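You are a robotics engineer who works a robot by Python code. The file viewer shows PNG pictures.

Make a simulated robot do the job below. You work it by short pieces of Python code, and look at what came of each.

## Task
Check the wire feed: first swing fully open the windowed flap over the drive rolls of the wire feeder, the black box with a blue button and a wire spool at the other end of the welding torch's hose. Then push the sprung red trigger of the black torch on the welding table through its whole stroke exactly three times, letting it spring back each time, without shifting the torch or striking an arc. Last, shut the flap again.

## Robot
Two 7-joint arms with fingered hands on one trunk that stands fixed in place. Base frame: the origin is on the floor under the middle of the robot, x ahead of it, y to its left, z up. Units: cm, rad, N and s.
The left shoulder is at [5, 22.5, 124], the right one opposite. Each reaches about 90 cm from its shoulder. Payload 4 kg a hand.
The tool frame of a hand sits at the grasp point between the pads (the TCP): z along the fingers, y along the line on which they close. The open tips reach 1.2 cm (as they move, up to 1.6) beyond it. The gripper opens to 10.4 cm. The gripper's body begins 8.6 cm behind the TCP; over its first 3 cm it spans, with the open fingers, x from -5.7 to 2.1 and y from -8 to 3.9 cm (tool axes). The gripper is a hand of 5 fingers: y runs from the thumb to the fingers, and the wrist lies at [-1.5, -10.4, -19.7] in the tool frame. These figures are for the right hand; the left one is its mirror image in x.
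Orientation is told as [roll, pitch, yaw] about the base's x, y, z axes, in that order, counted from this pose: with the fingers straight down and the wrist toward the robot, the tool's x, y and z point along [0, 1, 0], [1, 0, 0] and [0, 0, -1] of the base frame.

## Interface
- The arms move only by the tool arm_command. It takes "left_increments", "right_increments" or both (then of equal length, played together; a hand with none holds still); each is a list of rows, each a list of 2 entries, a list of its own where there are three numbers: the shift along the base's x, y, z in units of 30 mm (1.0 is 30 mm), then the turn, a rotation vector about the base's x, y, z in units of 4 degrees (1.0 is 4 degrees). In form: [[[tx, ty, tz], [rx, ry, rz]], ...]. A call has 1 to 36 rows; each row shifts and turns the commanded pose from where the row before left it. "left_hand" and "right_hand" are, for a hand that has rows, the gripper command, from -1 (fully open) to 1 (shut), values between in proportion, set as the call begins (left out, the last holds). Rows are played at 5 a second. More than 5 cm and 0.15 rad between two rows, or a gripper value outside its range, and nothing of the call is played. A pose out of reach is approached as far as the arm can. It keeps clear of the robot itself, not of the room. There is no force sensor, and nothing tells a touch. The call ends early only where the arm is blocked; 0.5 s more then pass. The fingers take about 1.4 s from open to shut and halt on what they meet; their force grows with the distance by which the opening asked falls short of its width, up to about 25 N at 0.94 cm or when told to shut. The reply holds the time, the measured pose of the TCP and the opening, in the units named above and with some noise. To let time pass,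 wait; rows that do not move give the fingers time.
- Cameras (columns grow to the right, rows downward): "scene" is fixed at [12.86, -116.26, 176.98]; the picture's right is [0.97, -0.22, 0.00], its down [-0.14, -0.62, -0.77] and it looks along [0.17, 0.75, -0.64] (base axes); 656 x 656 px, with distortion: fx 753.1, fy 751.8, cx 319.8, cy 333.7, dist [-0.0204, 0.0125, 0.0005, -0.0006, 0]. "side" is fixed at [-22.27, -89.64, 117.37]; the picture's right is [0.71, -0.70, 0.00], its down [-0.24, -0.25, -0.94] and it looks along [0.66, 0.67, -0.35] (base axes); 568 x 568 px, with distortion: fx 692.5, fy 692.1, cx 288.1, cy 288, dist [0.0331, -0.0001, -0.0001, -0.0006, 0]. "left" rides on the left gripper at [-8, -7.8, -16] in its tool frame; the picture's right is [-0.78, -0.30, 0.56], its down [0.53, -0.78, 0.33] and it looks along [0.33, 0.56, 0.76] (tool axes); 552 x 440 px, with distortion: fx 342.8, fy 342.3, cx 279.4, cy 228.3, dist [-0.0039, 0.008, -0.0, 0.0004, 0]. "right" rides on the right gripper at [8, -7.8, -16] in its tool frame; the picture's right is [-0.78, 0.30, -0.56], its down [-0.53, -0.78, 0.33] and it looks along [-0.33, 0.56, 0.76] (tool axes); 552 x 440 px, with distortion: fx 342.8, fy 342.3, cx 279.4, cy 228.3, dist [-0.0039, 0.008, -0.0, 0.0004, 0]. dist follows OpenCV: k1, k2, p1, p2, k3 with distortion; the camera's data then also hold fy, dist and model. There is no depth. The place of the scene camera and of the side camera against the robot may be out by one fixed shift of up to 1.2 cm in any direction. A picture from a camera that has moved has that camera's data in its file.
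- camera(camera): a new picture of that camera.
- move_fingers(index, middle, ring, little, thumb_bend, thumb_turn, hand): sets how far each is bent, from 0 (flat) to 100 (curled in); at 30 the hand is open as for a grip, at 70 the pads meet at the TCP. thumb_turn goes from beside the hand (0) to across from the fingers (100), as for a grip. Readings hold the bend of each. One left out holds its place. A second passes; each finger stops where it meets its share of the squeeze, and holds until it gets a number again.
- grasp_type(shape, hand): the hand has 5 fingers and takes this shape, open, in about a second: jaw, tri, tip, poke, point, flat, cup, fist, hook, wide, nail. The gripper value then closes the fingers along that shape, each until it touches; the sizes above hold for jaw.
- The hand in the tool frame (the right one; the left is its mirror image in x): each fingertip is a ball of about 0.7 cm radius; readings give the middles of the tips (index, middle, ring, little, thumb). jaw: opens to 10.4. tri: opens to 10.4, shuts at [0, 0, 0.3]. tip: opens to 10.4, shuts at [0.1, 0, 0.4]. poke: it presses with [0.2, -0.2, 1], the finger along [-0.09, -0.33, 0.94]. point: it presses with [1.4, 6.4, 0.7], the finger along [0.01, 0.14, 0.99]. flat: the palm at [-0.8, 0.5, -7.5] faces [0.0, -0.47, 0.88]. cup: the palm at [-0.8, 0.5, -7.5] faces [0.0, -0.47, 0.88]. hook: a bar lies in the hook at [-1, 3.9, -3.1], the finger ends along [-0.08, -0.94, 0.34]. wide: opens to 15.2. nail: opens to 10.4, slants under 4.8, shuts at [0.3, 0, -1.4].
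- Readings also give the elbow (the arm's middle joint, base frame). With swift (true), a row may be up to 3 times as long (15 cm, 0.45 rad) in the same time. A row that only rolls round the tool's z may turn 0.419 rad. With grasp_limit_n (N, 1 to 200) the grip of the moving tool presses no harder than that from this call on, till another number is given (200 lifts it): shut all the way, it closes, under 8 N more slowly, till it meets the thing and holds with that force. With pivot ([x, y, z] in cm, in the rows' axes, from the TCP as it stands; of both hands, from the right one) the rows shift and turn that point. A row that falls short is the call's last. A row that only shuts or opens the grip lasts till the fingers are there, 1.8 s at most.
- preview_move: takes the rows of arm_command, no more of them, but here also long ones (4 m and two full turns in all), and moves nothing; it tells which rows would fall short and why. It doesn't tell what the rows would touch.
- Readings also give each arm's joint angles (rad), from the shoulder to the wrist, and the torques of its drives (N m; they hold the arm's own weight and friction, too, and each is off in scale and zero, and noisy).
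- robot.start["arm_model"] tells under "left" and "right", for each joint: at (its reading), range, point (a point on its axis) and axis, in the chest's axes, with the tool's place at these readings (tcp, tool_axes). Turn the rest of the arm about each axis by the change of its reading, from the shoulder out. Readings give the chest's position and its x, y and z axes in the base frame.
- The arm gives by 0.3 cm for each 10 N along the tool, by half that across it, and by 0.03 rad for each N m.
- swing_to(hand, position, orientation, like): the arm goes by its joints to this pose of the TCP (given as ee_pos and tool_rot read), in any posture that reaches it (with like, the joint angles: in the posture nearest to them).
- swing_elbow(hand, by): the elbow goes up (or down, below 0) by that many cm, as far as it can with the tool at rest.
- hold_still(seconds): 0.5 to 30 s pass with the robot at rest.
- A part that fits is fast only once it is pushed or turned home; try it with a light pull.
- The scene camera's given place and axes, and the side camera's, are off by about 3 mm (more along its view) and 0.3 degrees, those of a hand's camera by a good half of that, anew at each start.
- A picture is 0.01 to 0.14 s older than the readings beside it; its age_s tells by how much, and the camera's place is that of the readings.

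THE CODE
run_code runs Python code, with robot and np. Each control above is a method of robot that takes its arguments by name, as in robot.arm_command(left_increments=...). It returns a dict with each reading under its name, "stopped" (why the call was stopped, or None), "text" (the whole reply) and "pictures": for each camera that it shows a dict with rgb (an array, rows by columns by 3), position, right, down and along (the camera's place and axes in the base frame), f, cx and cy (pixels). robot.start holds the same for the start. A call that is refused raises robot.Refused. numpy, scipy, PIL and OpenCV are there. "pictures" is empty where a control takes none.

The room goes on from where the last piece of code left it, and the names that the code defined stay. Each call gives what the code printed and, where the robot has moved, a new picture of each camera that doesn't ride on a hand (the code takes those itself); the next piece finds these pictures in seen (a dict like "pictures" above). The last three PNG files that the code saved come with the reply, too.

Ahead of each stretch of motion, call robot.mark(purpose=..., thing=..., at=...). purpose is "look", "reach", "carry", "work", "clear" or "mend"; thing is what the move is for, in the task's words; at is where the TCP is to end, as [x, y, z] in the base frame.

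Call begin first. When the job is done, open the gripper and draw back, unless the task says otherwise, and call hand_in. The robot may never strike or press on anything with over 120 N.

Request:
begin()

```text
The code runs in /workdir/runs/start0.
clock: 0.0
left_ee_pos: [45.14, 27.44, 119.67]
left_tool_rot: [-0.001, 0.0, 0.193]
left_finger_gap: 10.34
left_shape: jaw
left_bend: [30.0, 30.0, 30.0, 30.0, 30.0, 97.0]
left_fingertips: [[-0.55, 5.78, 0.32], [1.08, 5.84, 0.44], [2.8, 5.98, -0.07], [4.3, 5.76, -1.9], [-0.01, -5.91, 0.29]]
left_joint angles: [1.688, 1.164, -1.159, 2.225, 1.309, -1.733, 1.162]
left_joint torques: [11.98, -0.93, 6.75, -2.02, -0.8, 0.3, 0.01]
left_elbow: [20.15, 54.1, 126.48]
right_ee_pos: [62.04, -17.68, 114.28]
right_tool_rot: [-0.001, 0.0, 0.193]
right_finger_gap: 10.34
right_shape: jaw
right_bend: [30.0, 30.0, 30.0, 30.0, 30.0, 97.0]
right_fingertips: [[0.64, 5.76, 0.3], [-1.15, 5.86, 0.4], [-2.78, 5.93, -0.01], [-4.3, 5.75, -1.87], [0.02, -5.93, 0.19]]
right_joint angles: [1.264, 0.63, -0.822, 1.689, 0.951, -1.62, 0.576]
right_joint torques: [19.6, 1.19, 7.55, 1.5, -0.31, 0.76, -0.1]
right_elbow: [33.35, -42.09, 116.58]
chest position: [-0.05, -0.02, 124.06]
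chest axes: [[1.0, 0.0, 0.0], [0.0, 1.0, 0.0], [0.0, 0.0, 1.0]]
at 0 s; pictures: scene, side
```

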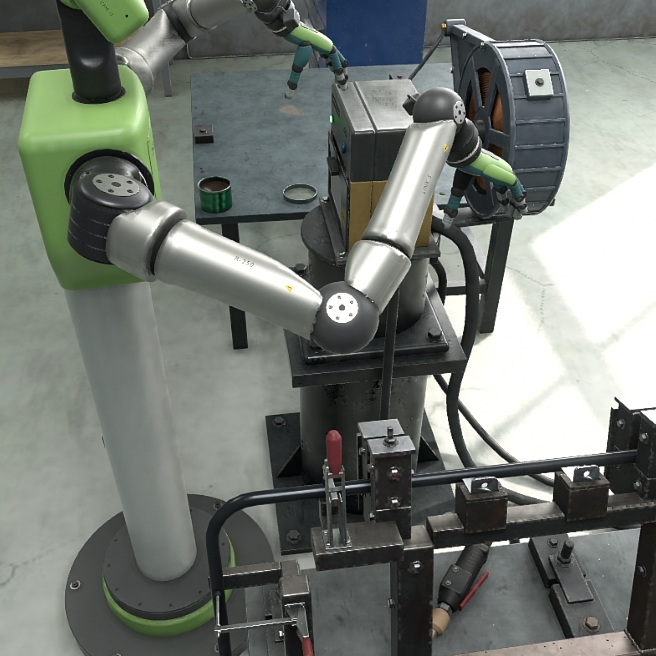

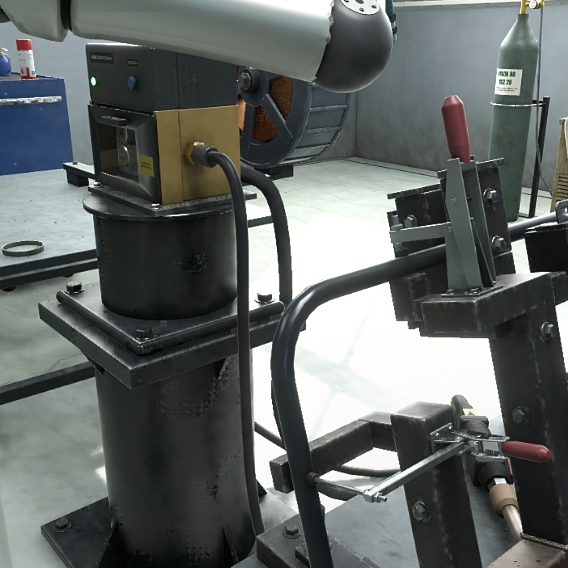

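```python
import cv2, numpy as np, json
from PIL import Image
print(robot.start.keys())
print(json.dumps(robot.start['arm_model'], default=lambda o: np.array(o).tolist())[:3000])
P={}
for c in ['scene','side','left','right']:
    r=robot.camera(camera=c)
    P[c]=r['pictures'][c]
    print(c,{k:(v if k!='rgb' else v.shape) for k,v in P[c].items()})
def up(p,box=None,s=3,name='a.png',gamma=1.0):
    im=p['rgb'] if isinstance(p,dict) else p
    if box: im=im[box[1]:box[3],box[0]:box[2]]
    im=cv2.resize(im,None,fx=s,fy=s,interpolation=cv2.INTER_CUBIC)
    if gamma!=1: im=(255*(im/255.)**gamma).astype(np.uint8)
    Image.fromarray(im).save(name)
up(P['left'],s=2,name='l.png');up(P['right'],s=2,name='r.png')
up(P['side'],(60,20,280,240),5,'s.png',0.7)
```

```text
dict_keys(['stopped', 'text', 'clock', 'left_ee_pos', 'left_tool_rot', 'left_finger_gap', 'left_shape', 'left_bend', 'left_fingertips', 'left_joint angles', 'left_joint torques', 'left_elbow', 'right_ee_pos', 'right_tool_rot', 'right_finger_gap', 'right_shape', 'right_bend', 'right_fingertips', 'right_joint angles', 'right_joint torques', 'right_elbow', 'chest position', 'chest axes', 'pictures', 'arm_model'])
{"left": {"at": [1.68808, 1.16466, -1.15942, 2.22617, 1.30847, -1.73276, 1.16291], "range": [[-1.15192, 2.96706], [-0.40143, 2.56563], [-2.56563, 2.56563], [0.03491, 2.51327], [-2.86234, 2.86234], [-2.00713, 2.00713], [-3.00197, 3.00197]], "point": [[5.0, 15.5, 0.0], [5.0, 22.5, 0.0], [9.12, 32.15, 0.49], [20.31, 53.93, 2.61], [25.98, 46.0, 7.14], [34.66, 26.99, 15.32], [37.91, 27.63, 10.93]], "axis": [[0.0, -1.0, 0.0], [-0.117, 0.0, 0.9931], [-0.3923, -0.9187, -0.0462], [0.472, -0.158, -0.8673], [-0.3868, 0.8469, -0.3648], [-0.6427, -0.5313, -0.552], [-0.5903, -0.1159, 0.7988]], "slides": [false, false, false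, false, false, false, false], "tcp": [45.19, 27.53, -4.4], "tool_axes": [[-0.1933, 0.9811, -0.0005], [0.9811, 0.1933, -0.0003], [-0.0002, -0.0005, -1.0]]}, "right": {"at": [1.26309, 0.63041, -0.82153, 1.68878, 0.95155, -1.62019, 0.57561], "range": [[-1.15192, 2.96706], [-0.40143, 2.56563], [-2.56563, 2.56563], [0.03491, 2.51327], [-2.86234, 2.86234], [-2.00713, 2.00713], [-3.00197, 3.00197]], "point": [[5.0, -15.5, 0.0], [5.0, -22.5, 0.0], [13.08, -28.69, -2.57], [33.18, -41.95, -7.52], [40.37, -36.05, -2.15], [52.1, -21.31, 10.05], [55.35, -20.67, 5.66]], "axis": [[0.0, -1.0, 0.0], [-0.3028, 0.0, -0.9531], [0.7699, -0.5895, -0.2446], [-0.161, -0.5502, 0.8193], [0.5227, 0.6567, 0.5437], [0.5883, -0.7394, 0.3275], [0.5905, 0.1161, -0.7986]], "slides": [false, false, false, false, false, false, false], "tcp": [62.06, -17.82, -9.67], "tool_axes": [[-0.1927, 0.9812, 0.0002], [0.9812, 0.1927, 0.0], [0.0, 0.0002, -1.0]]}}
scene {'position': array([  12.86, -116.26,  176.98]), 'right': array([ 0.9744, -0.2249,  0.    ]), 'down': array([-0.1431, -0.6199, -0.7715]), 'along': array([ 0.1735,  0.7517, -0.6362]), 'f': 753.1, 'cx': 319.8, 'cy': 333.7, 'fy': 751.8, 'dist': array([-0.0204,  0.0125,  0.0005, -0.0006,  0.    ]), 'model': 'radial', 'age_s': 0.096, 'rgb': (656, 656, 3)}
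side {'position': array([-22.27, -89.64, 117.37]), 'right': array([ 0.7138, -0.7003,  0.    ]), 'down': array([-0.2422, -0.2468, -0.9383]), 'along': array([ 0.6571,  0.6698, -0.3458]), 'f': 692.5, 'cx': 288.1, 'cy': 288.0, 'fy': 692.1, 'dist': array([ 0.0331, -0.0001, -0.0001, -0.0006,  0.    ]), 'model': 'radial', 'age_s': 0.076, 'rgb': (568, 568, 3)}
left {'position': array([ 38.97,  18.23, 135.55]), 'right': array([-0.14  , -0.8192, -0.5561]), 'down': array([-0.8658,  0.3739, -0.3326]), 'along': array([ 0.4804,  0.4349, -0.7617]), 'f': 342.8, 'cx': 279.4, 'cy': 228.3, 'fy': 342.3, 'dist': array([-0.0039,  0.008 , -0.    ,  0.0004,  0.    ]), 'model': 'radial', 'age_s': 0.05, 'rgb': (440, 552, 3)}
right {'position': array([ 52.89, -11.46, 130.42]), 'right': array([ 0.4412, -0.703 ,  0.5577]), 'down': array([-0.6588, -0.6758, -0.3307]), 'along': array([ 0.6093, -0.2216, -0.7613]), 'f': 342.8, 'cx': 279.4, 'cy': 228.3, 'fy': 342.3, 'dist': array([-0.0039,  0.008 , -0.    ,  0.0004,  0.    ]), 'model': 'radial', 'age_s': 0.041, 'rgb': (440, 552, 3)}
at 0 s; pictures: l.png, r.png, s.png
```

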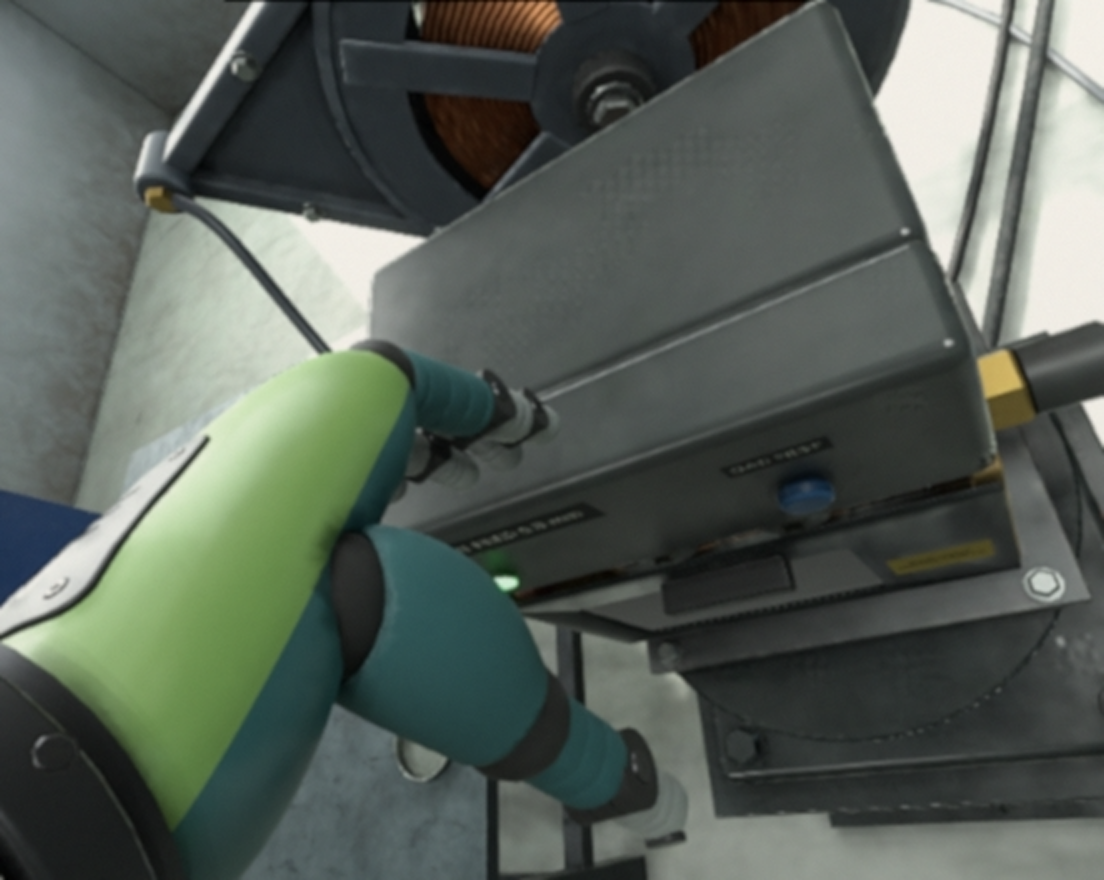

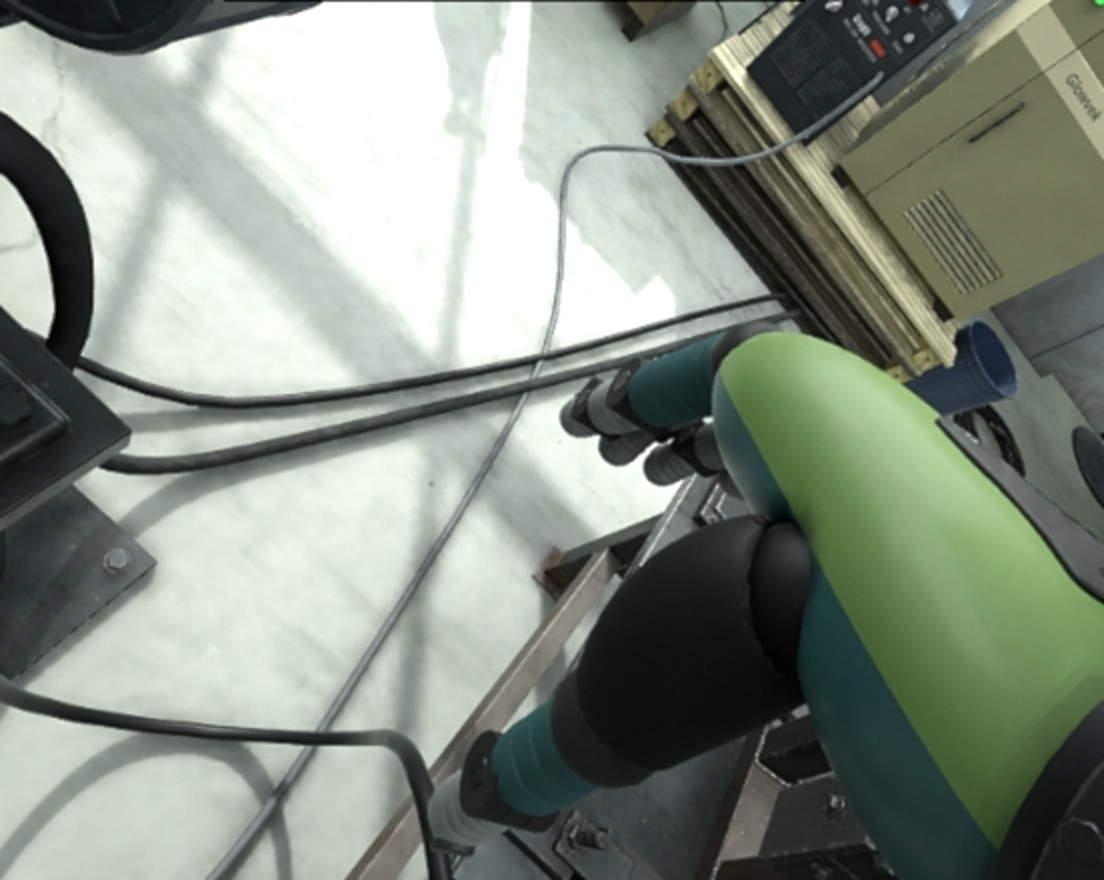

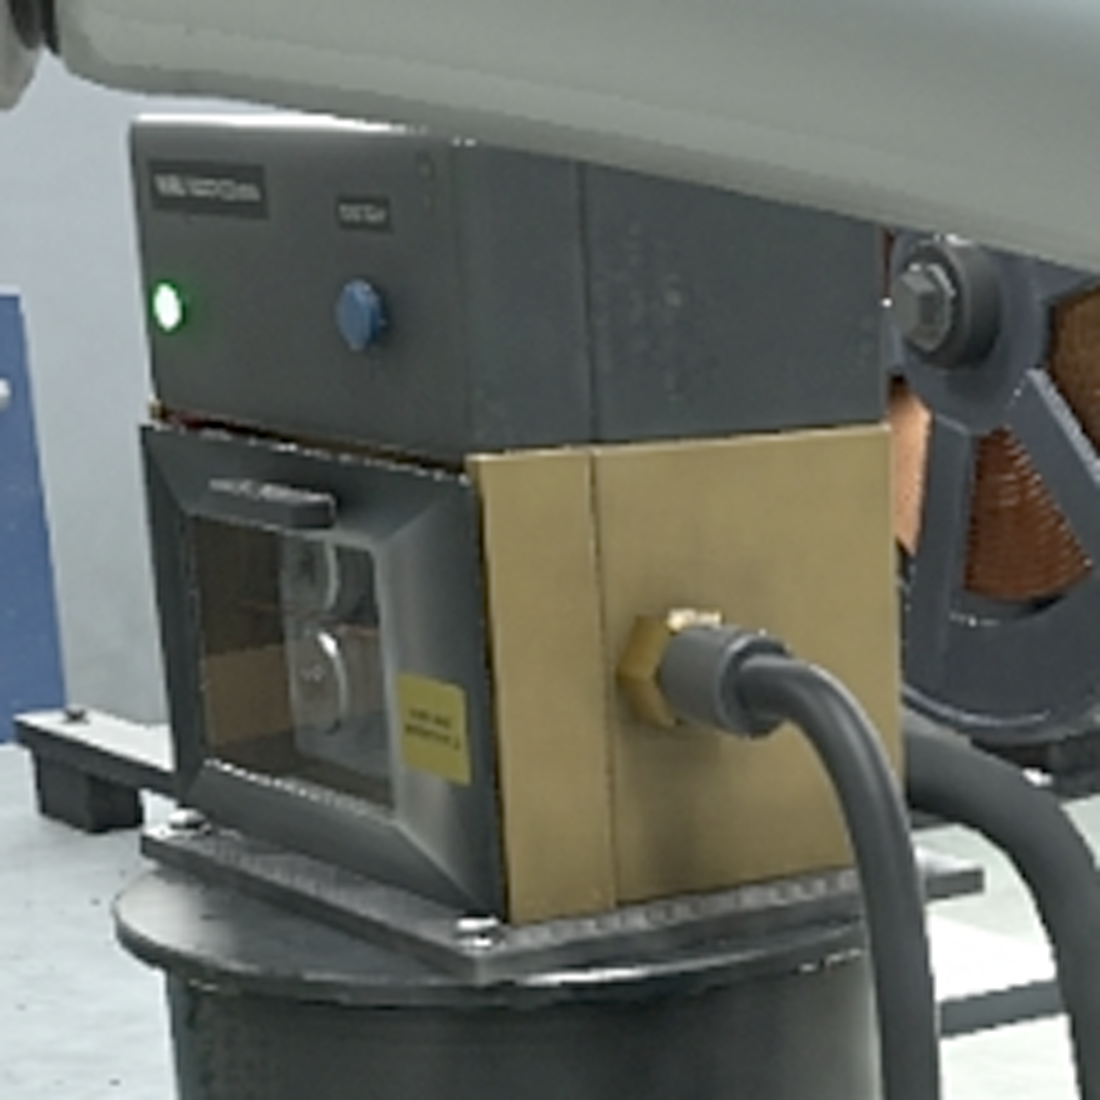

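```python
up(P['scene'],(380,490,560,656),6,'a.png',0.7)
up(P['side'],(400,370,568,568),6,'b.png',0.7)
up(P['scene'],(290,60,470,290),5,'c.png',0.7)
```

```text
at 0 s; pictures: a.png, b.png, c.png
```

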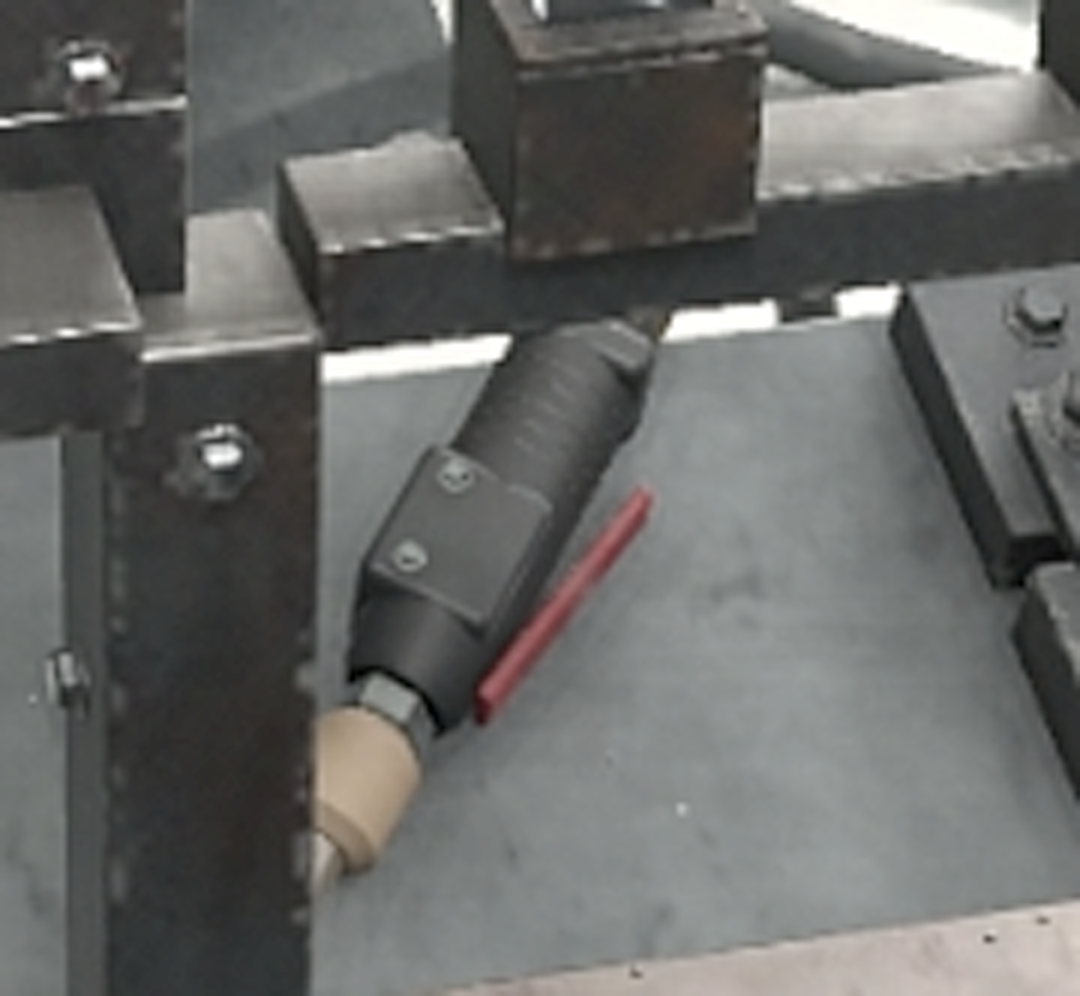

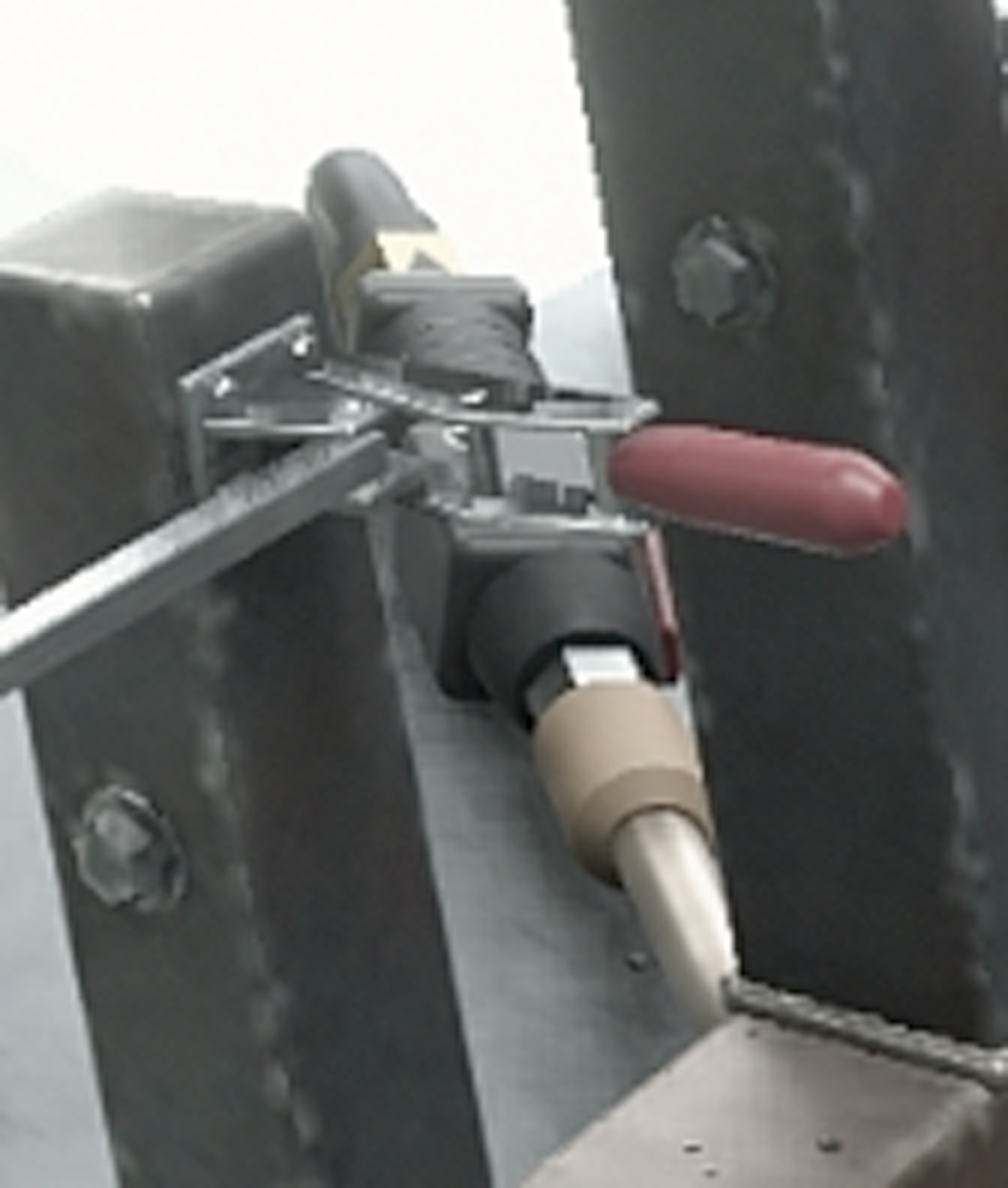

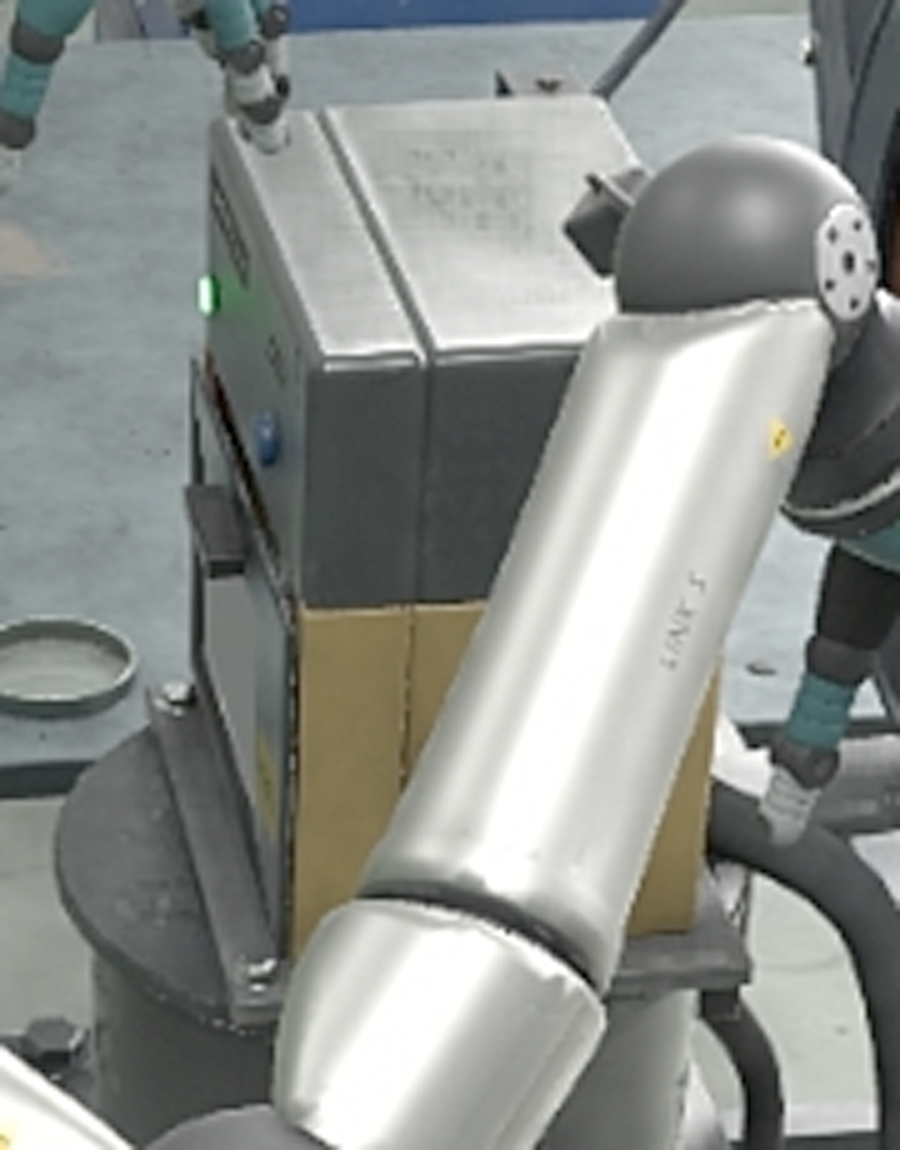

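```python
from scipy.spatial.transform import Rotation as Rot
def K(p): return np.array([[p['f'],0,p['cx']],[0,p.get('fy',p['f']),p['cy']],[0,0,1.]])
def Rc(p):
    M=np.array([p['right'],p['down'],p['along']]); U,_,Vt=np.linalg.svd(M); return U@Vt
def ray(p,uv):
    n=cv2.undistortPoints(np.array([[uv]],float),K(p),np.array(p['dist']))[0,0]
    d=Rc(p).T@np.array([n[0],n[1],1]); return np.array(p['position'],float),d/np.linalg.norm(d)
def proj(p,X):
    X=np.atleast_2d(np.array(X,float)); R=Rc(p)
    Xc=(X-p['position'])@R.T
    uv,_=cv2.projectPoints(Xc,np.zeros(3),np.zeros(3),K(p),np.array(p['dist'])); return uv[:,0]
def tri(*obs):
    A=np.zeros((3,3));b=np.zeros(3);rs=[ray(p,uv) for p,uv in obs]
    for o,d in rs:
        M=np.eye(3)-np.outer(d,d);A+=M;b+=M@o
    X=np.linalg.solve(A,b)
    return X.round(2),[round(float(np.linalg.norm(np.cross(X-o,d))),2) for o,d in rs]
def onplane(p,uv,ax=2,val=0):
    o,d=ray(p,uv); return (o+d*(val-o[ax])/d[ax]).round(2)
def un(uv,org=(0,0),s=1): return ((uv[0]+.5)/s-.5+org[0],(uv[1]+.5)/s-.5+org[1])
SD=lambda u,v:(P['side'],un((u,v),(60,20),5))
SC=lambda u,v:(P['scene'],un((u,v),(290,60),5))
LF=lambda u,v:(P['left'],un((u,v),(0,0),2))
print('blue',tri(SD(355,315),SC(262,437),LF(806,492)))
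print('green',tri(SD(166,305),SC(205,295),LF(506,582)))
print('bolt near',tri(SD(478,925),SC(258,968),LF(1043,582)))
print('bolt far',tri(SD(185,818),SC(175,692),LF(668,655)))
print('yellow top corner',tri(SD(470,457),SC(300,610)))
print('yellow bot corner',tri(SD(510,922),SC(292,955)))
print('top corner',tri(SD(450,143),SC(315,360)))
print('flap top far',tri(SD(140,425),SC(193,360)))
print('tab near outer',tri(SD(297,503),SC(203,562),LF(793,588)))
print('tab near inner',tri(SD(333,497),SC(243,560),LF(787,556)))
print('tab far outer',tri(SC(185,487),LF(666,612)))
print('tab far inner',tri(SC(225,485),LF(663,580)))
print('label',tri(SD(433,728),SC(266,785),LF(942,556)))
TS=lambda u,v:(P['scene'],un((u,v),(380,490),6))
TD=lambda u,v:(P['side'],un((u,v),(400,370),6))
print('trig front top',tri(TS(485,697),TD(670,635)))
print('trig front bot',tri(TS(483,720),TD(672,678)))
print('nut top',tri(TS(390,697),TD(600,665)))
print('rear top',tri(TS(615,342),TD(445,285)))
```

```text
blue (array([ 49.29,  22.78, 108.62]), [0.7, 0.43, 0.33])
green (array([ 50.58,  38.38, 108.04]), [0.71, 0.51, 0.21])
bolt near (array([47.63, 15.39, 87.67]), [0.61, 0.48, 0.18])
bolt far (array([49.45, 39.15, 87.81]), [0.58, 0.53, 0.07])
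yellow top corner (array([ 49.36,  16.68, 103.96]), [0.53, 0.53])
yellow bot corner (array([49.49, 16.49, 87.29]), [0.41, 0.41])
top corner (array([ 49.9 ,  17.41, 114.38]), [0.51, 0.51])
flap top far (array([ 51.1 ,  42.69, 103.09]), [0.57, 0.57])
tab near outer (array([ 47.72,  25.79, 101.74]), [0.48, 0.43, 0.14])
tab near inner (array([ 49.3 ,  25.61, 101.8 ]), [0.62, 0.55, 0.14])
tab far outer (array([ 48.75,  32.76, 101.33]), [0.05, 0.05])
tab far inner (array([ 50.51,  32.52, 101.34]), [0.06, 0.06])
label (array([48.98, 19.5 , 94.16]), [0.59, 0.42, 0.24])
trig front top (array([ 50.26, -56.41,  64.38]), [0.25, 0.25])
trig front bot (array([ 50.29, -56.54,  63.37]), [0.23, 0.23])
nut top (array([ 47.55, -56.19,  64.93]), [0.18, 0.18])
rear top (array([ 57.71, -46.72,  65.32]), [0.61, 0.61])
at 0 s; pictures: none, as the robot has not moved
```

```python
up(P['scene'],(190,380,656,656),3,'a.png',0.7)
up(P['side'],(250,80,568,568),3,'b.png',0.7)
up(P['scene'],(200,0,560,300),3,'c.png',0.8)
```

```text
at 0 s; pictures: a.png, b.png, c.png
```

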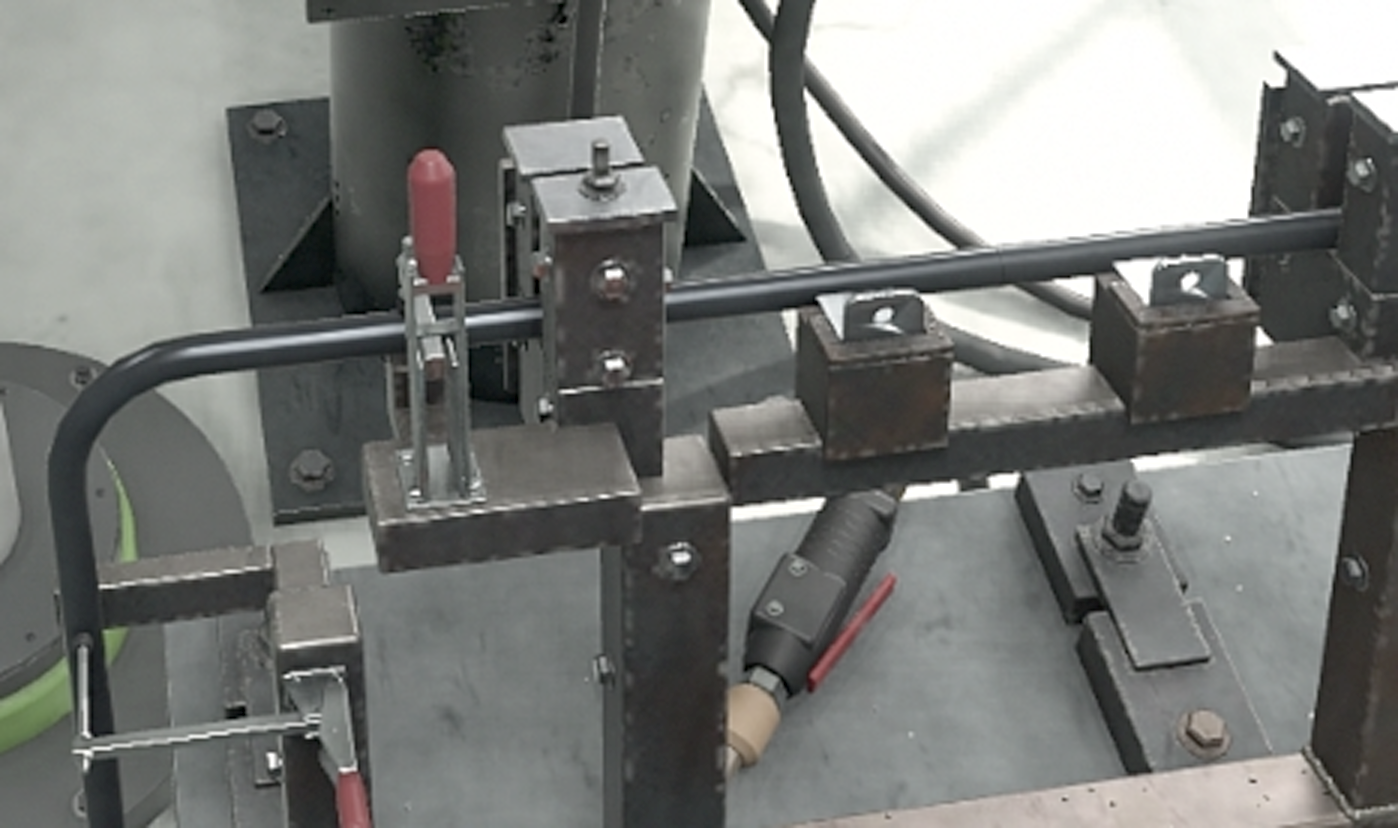

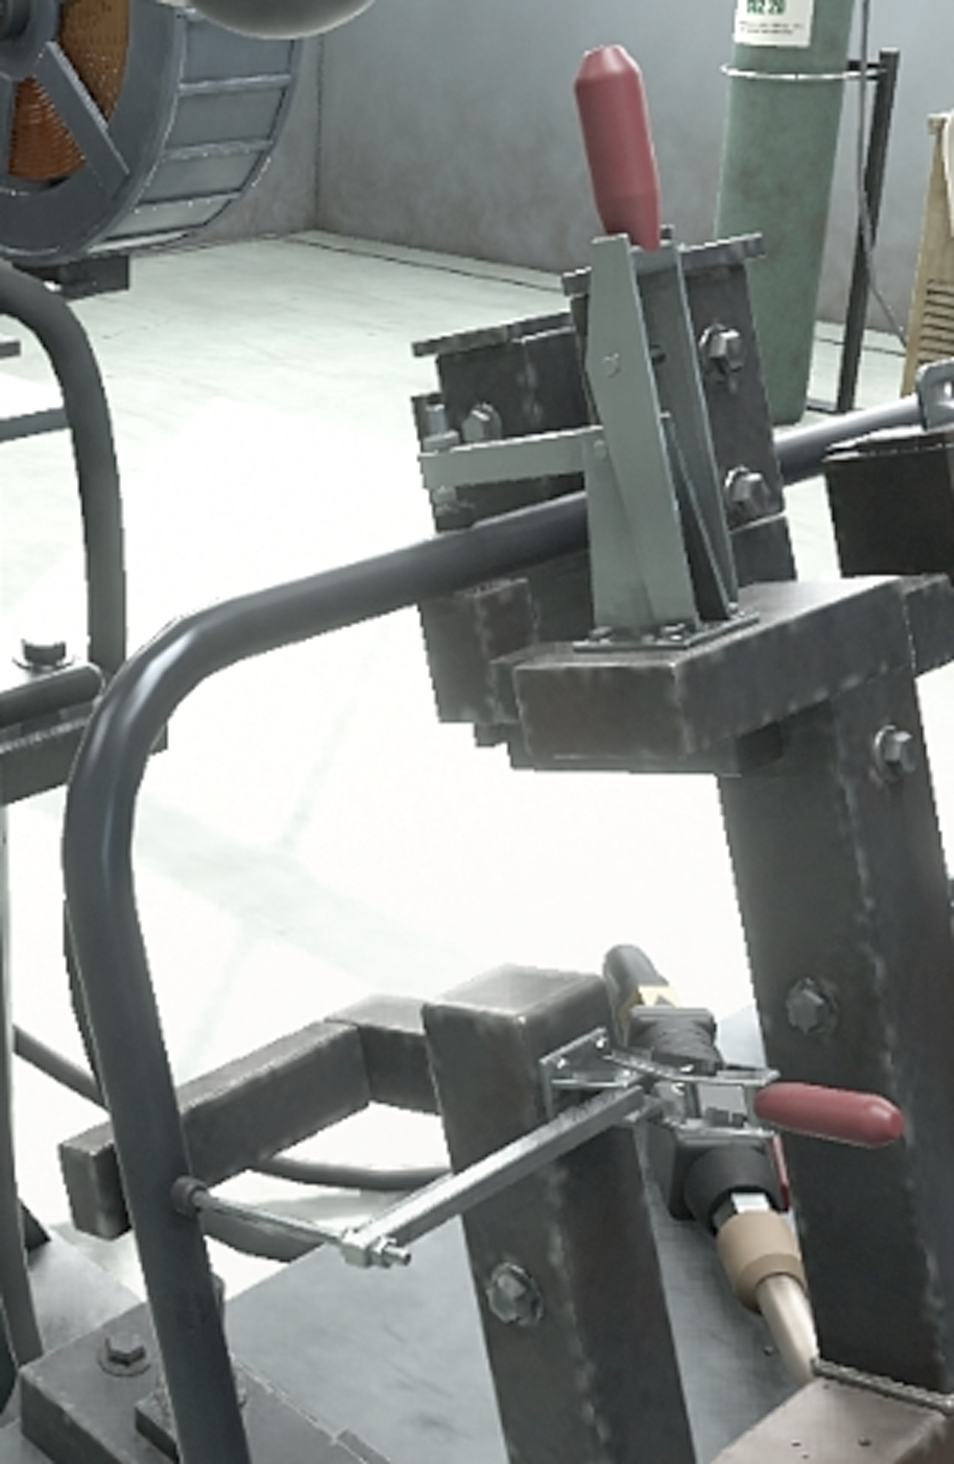

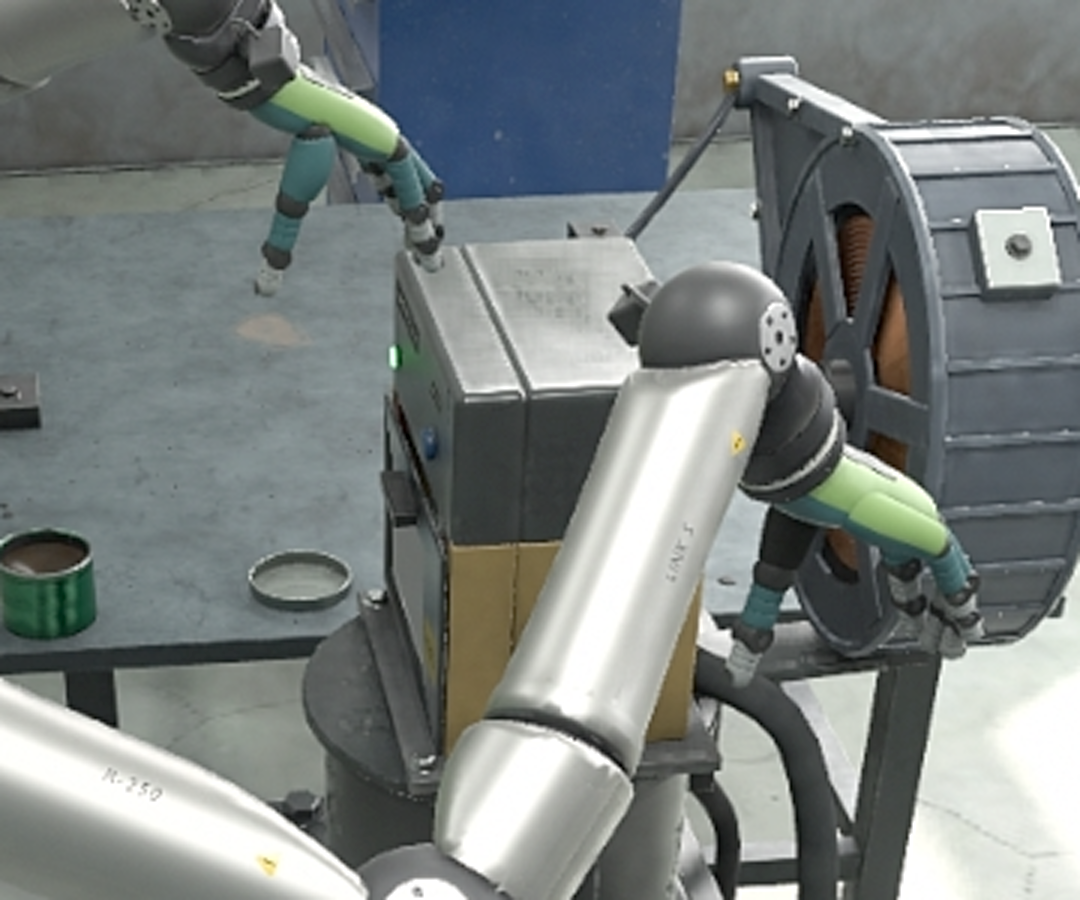

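```python
A=lambda u,v:(P['scene'],un((u,v),(190,380),3))
B=lambda u,v:(P['side'],un((u,v),(250,80),3))
print('red handle top',tri(A(431,158),B(605,52)))
print('bolt upper',tri(A(612,280),B(725,346)))
print('bolt lower',tri(A(615,368),B(748,488)))
print('cap corner near left',tri(A(548,222),B(660,250)))
print('cap corner near right',tri(A(676,208),B(762,237)))
print('cap far left',tri(A(503,128),B(413,343)))
print('block near left top',tri(A(380,515),B(675,665)))
print('block far left top',tri(A(364,443),B(512,665)))
print('post bolt',tri(A(680,558),B(897,748)))
print('post side bolt',tri(A(600,668),B(808,1005)))
print('small post near left',tri(A(277,648),B(520,1018)))
print('ear hole',tri(A(884,316),B(948,395)))
print('block1 far left top',tri(A(798,312),B(822,455)))
print('pipe clamp pad',tri(A(83,640),B(185,1193)))
print('arm end',tri(A(60,592),B(105,1153)))
R0=np.array([[0,1,0],[1,0,0],[0,0,-1.]]).T
def Rt(rpy): return Rot.from_euler('xyz',rpy).as_matrix()@R0
S=robot.start
for h in ['left','right']:
    T=np.array(S[h+'_fingertips'])@Rt(S[h+'_tool_rot']).T+S[h+'_ee_pos']
    print(h,T.round(2)); print(((proj(P['scene'],T)-[200,0]+.5)*3-.5).round(0))
```

```text
red handle top (array([ 27.91, -57.58, 112.31]), [0.21, 0.21])
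bolt upper (array([ 35.85, -57.65, 103.03]), [0.23, 0.23])
bolt lower (array([ 35.89, -58.92,  98.71]), [0.23, 0.23])
cap corner near left (array([ 33.2 , -56.64, 106.22]), [0.21, 0.21])
cap corner near right (array([ 38.69, -56.92, 105.98]), [0.2, 0.2])
cap far left (array([ 34.04, -46.97, 101.75]), [0.19, 0.19])
block near left top (array([ 24.71, -63.08,  97.14]), [0.03, 0.03])
block far left top (array([ 25.04, -57.97,  95.46]), [0.21, 0.21])
post bolt (array([ 37.93, -63.78,  90.79]), [0.12, 0.12])
post side bolt (array([ 34.9 , -63.42,  82.55]), [0.17, 0.17])
small post near left (array([ 20.19, -62.21,  87.71]), [0.14, 0.14])
ear hole (array([ 47.78, -59.64,  99.73]), [0.23, 0.23])
block1 far left top (array([ 45.14, -56.77,  97.47]), [0.34, 0.34])
pipe clamp pad (array([ 11.93, -57.54,  83.87]), [0.1, 0.1])
arm end (array([ 11.21, -55.18,  84.34]), [0.06, 0.06])
left [[ 50.92  28.01 119.35]
 [ 50.66  29.62 119.23]
 [ 50.47  31.34 119.74]
 [ 49.97  32.77 121.57]
 [ 39.34  26.3  119.38]]
[[429. 255.]
 [420. 248.]
 [411. 232.]
 [399. 198.]
 [265. 279.]]
right [[ 67.57 -15.95 113.98]
 [ 68.01 -17.69 113.88]
 [ 68.39 -19.27 114.29]
 [ 68.51 -20.8  116.15]
 [ 56.22 -18.8  114.09]]
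[[915. 617.]
 [935. 633.]
 [955. 640.]
 [975. 624.]
 [740. 665.]]
at 0 s; pictures: none, as the robot has not moved
```

```python
def L2(u,v,z): return onplane(P['left'],un((u,v),(0,0),2),2,z)
for a,b,z in [((540,397),(905,241),114.4),((652,672),(1088,598),87.3),((666,612),(793,588),101.5),((440,232),(820,5),114.4)]:
    p,q=L2(*a,z),L2(*b,z); print(p,q,np.degrees(np.arctan2(p[0]-q[0],p[1]-q[1])))
print('lid',tri((P['scene'],(300,192)),(P['side'],(23,246)),LF(420,755)))
ims=[robot.camera(camera='left')['pictures']['left']['rgb'].astype(float) for i in range(4)]
Lm=np.mean(ims,0).astype(np.uint8)
up(Lm,(240,210,552,360),4,'a.png',0.6)
def avg(c,n=4):
    ps=[robot.camera(camera=c)['pictures'][c] for i in range(n)]
    p=dict(ps[-1]); p['rgb']=np.mean([q['rgb'].astype(float) for q in ps],0).astype(np.uint8)
    for k in ['position','right','down','along']: p[k]=np.mean([q[k] for q in ps],0)
    return p
P['side']=avg('side');P['scene']=avg('scene');P['left']=avg('left')
up(P['side'],(80,95,180,220),9,'b.png',0.6)
up(P['scene'],(310,120,380,270),8,'c.png',0.6)
```

```text
[ 55.5   30.77 114.4 ] [ 54.39  16.06 114.4 ] 4.315296771596846
[48.69 40.86 87.3 ] [46.43 13.67 87.3 ] 4.751434031064564
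[ 48.66  32.68 101.5 ] [ 47.93  25.85 101.5 ] 6.1006930978376355
[ 69.04  35.54 114.4 ] [ 67.    14.78 114.4 ] 5.612203229324891
lid (array([52.18, 87.23, 63.4 ]), [1.4, 0.2, 1.3])
at 0 s; pictures: a.png, b.png, c.png
```

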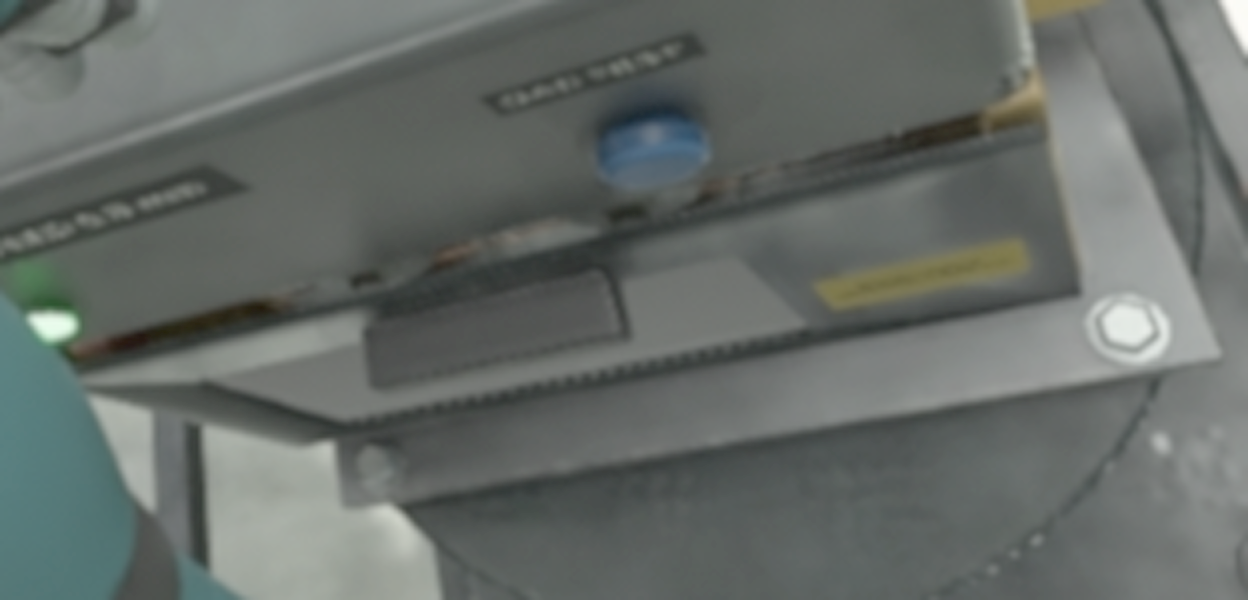

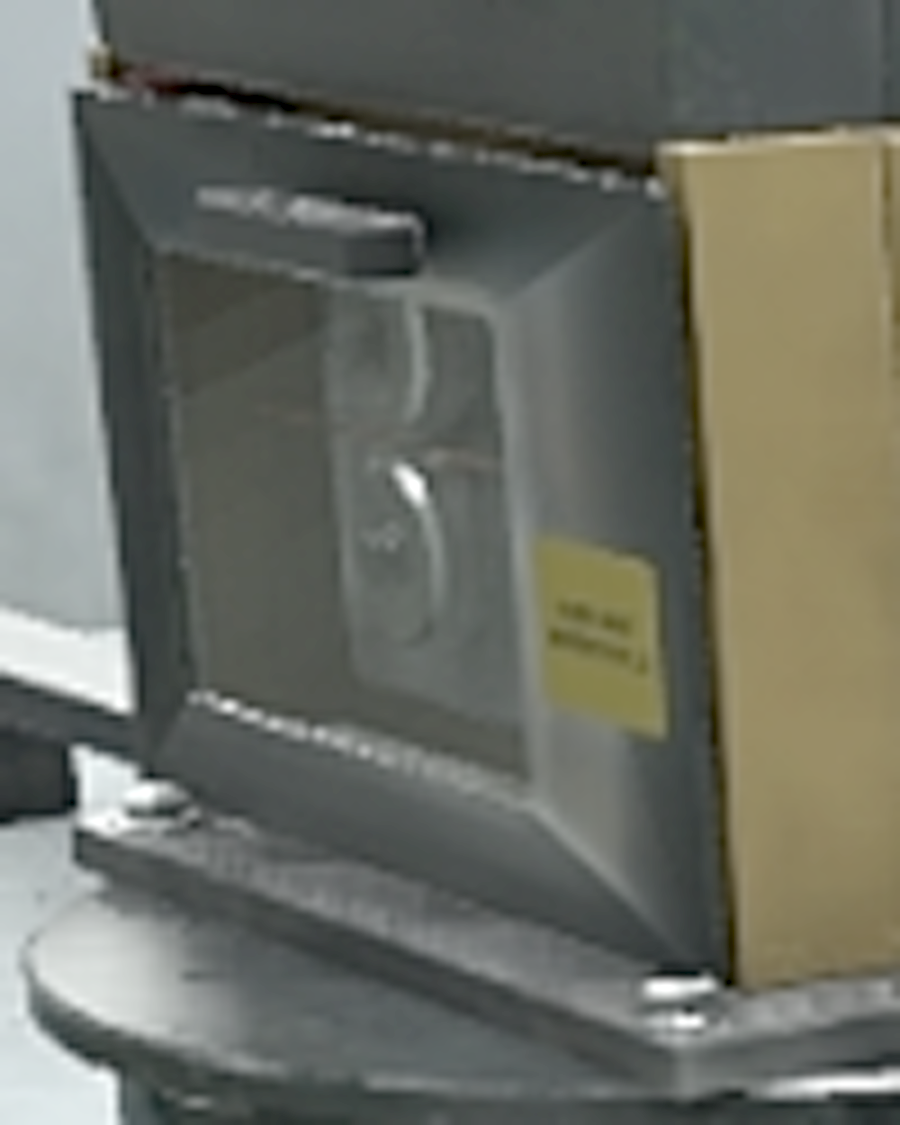

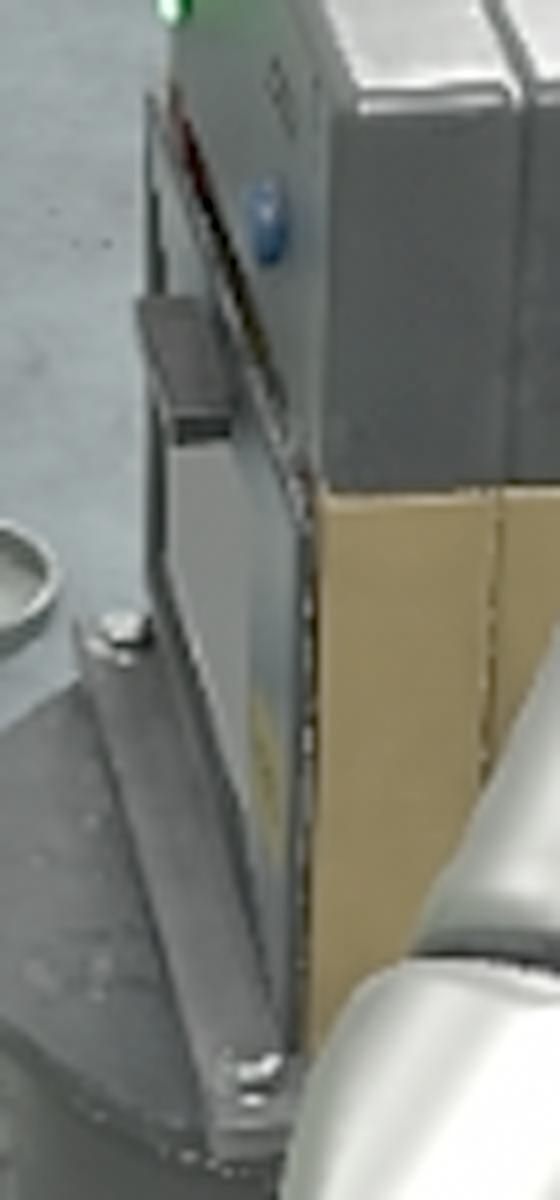

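```python
from scipy.spatial.transform import Slerp
AM=robot.start['arm_model']; CH=np.array([0,0,124.05])
def fk(h,q):
    m=AM[h]; R=np.eye(3); t=np.zeros(3); pts=[];axs=[]
    for i in range(7):
        p=np.array(m['point'][i]);a=np.array(m['axis'][i]);a=a/np.linalg.norm(a)
        pts.append(R@p+t+CH);axs.append(R@a)
        Ri=Rot.from_rotvec(a*(q[i]-m['at'][i])).as_matrix()
        t=R@(p-Ri@p)+t; R=R@Ri
    return R@np.array(m['tcp'])+t+CH, R@np.array(m['tool_axes']).T, np.array(pts), np.array(axs)
CMD={h:(np.array(S[h+'_ee_pos'],float),Rt([0,0,0.193])) for h in ['left','right']}
LAST=[S]
def rows_for(h,poses,start=None):
    p,R=start or CMD[h]; rows=[]
    for q,Q in poses:
        rows.append([list(map(float,(np.array(q)-p)/3.0)),list(map(float,np.degrees(Rot.from_matrix(Q@R.T).as_rotvec())/4))]); p,R=np.array(q),Q
    return rows
def ease(n): 
    s=np.arange(1,n+1)/n; return 0.35*s+0.65*(3*s*s-2*s**3)
def bez(pts,s):
    pts=[np.array(p,float) for p in pts]
    while len(pts)>1: pts=[(1-s)*a+s*b for a,b in zip(pts[:-1],pts[1:])]
    return pts[0]
def path(h,pts,R1,n,start=None):
    p,R=start or CMD[h]; sl=Slerp([0,1],Rot.from_matrix([R,R1]))
    return [(bez([p]+list(pts),s),sl(min(s,1)).as_matrix()) for s in ease(n)]
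def show(r,h):
    LAST[0]=r
    print('t',r['clock'],'stopped',r['stopped'],'pos',r[h+'_ee_pos'],'cmd',CMD[h][0].round(2),'rot err',np.degrees(Rot.from_matrix(Rt(r[h+'_tool_rot'])@CMD[h][1].T).as_rotvec()).round(1),'gap',r[h+'_finger_gap'])
    print('  q',r[h+'_joint angles'],'tau',r[h+'_joint torques'],'elbow',r[h+'_elbow'])
    print('  bend',r[h+'_bend'],'tips',r[h+'_fingertips'])
def go(h,poses,grip=None,**kw):
    a={h+'_increments':rows_for(h,poses)}
    if grip is not None: a[h+'_hand']=float(grip)
    r=robot.arm_command(**a,**kw); CMD[h]=(np.array(poses[-1][0],float),poses[-1][1]); show(r,h); return r
def pv(h,poses,start=None):
    r=robot.preview_move(**{h+'_increments':rows_for(h,poses,start)}); print(r['text']); return r
psi=np.radians(5.0); hd=np.array([np.sin(psi),np.cos(psi),0]); nin=np.array([np.cos(psi),-np.sin(psi),0]); ez=np.array([0,0,1.])
def Rflap(down):
    a=np.radians(down); z=nin*np.cos(a)-ez*np.sin(a); y=nin*np.sin(a)+ez*np.cos(a); return np.array([np.cross(y,z),y,z]).T
pre=np.array([42.0,29.3,102.0])
ps=path('left',[[38,28.5,115],pre],Rflap(12),15)
r=pv('left',ps); print(r.keys())
```

```text
left hand would fall short: row 5, 6, 7, 8, 9, 10, 11, 12, 13, 14, 15 (row 5: joint 4 at its end (1 is at the shoulder); short by 1.3 cm and 0.105 rad; another posture of the arm reaches the last pose)
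left fingertips at the last pose, as now bent (base frame): [[43.5, 28.7, 107.5], [43.8, 30.4, 107.6], [43.6, 32.1, 107.8], [41.8, 33.8, 107.9], [41.0, 29.5, 96.1]]
dict_keys(['stopped', 'text', 'left hand would fall short', 'left fingertips at the last pose, as now bent (base frame)', 'pictures'])
at 0 s; pictures: scene, side
```

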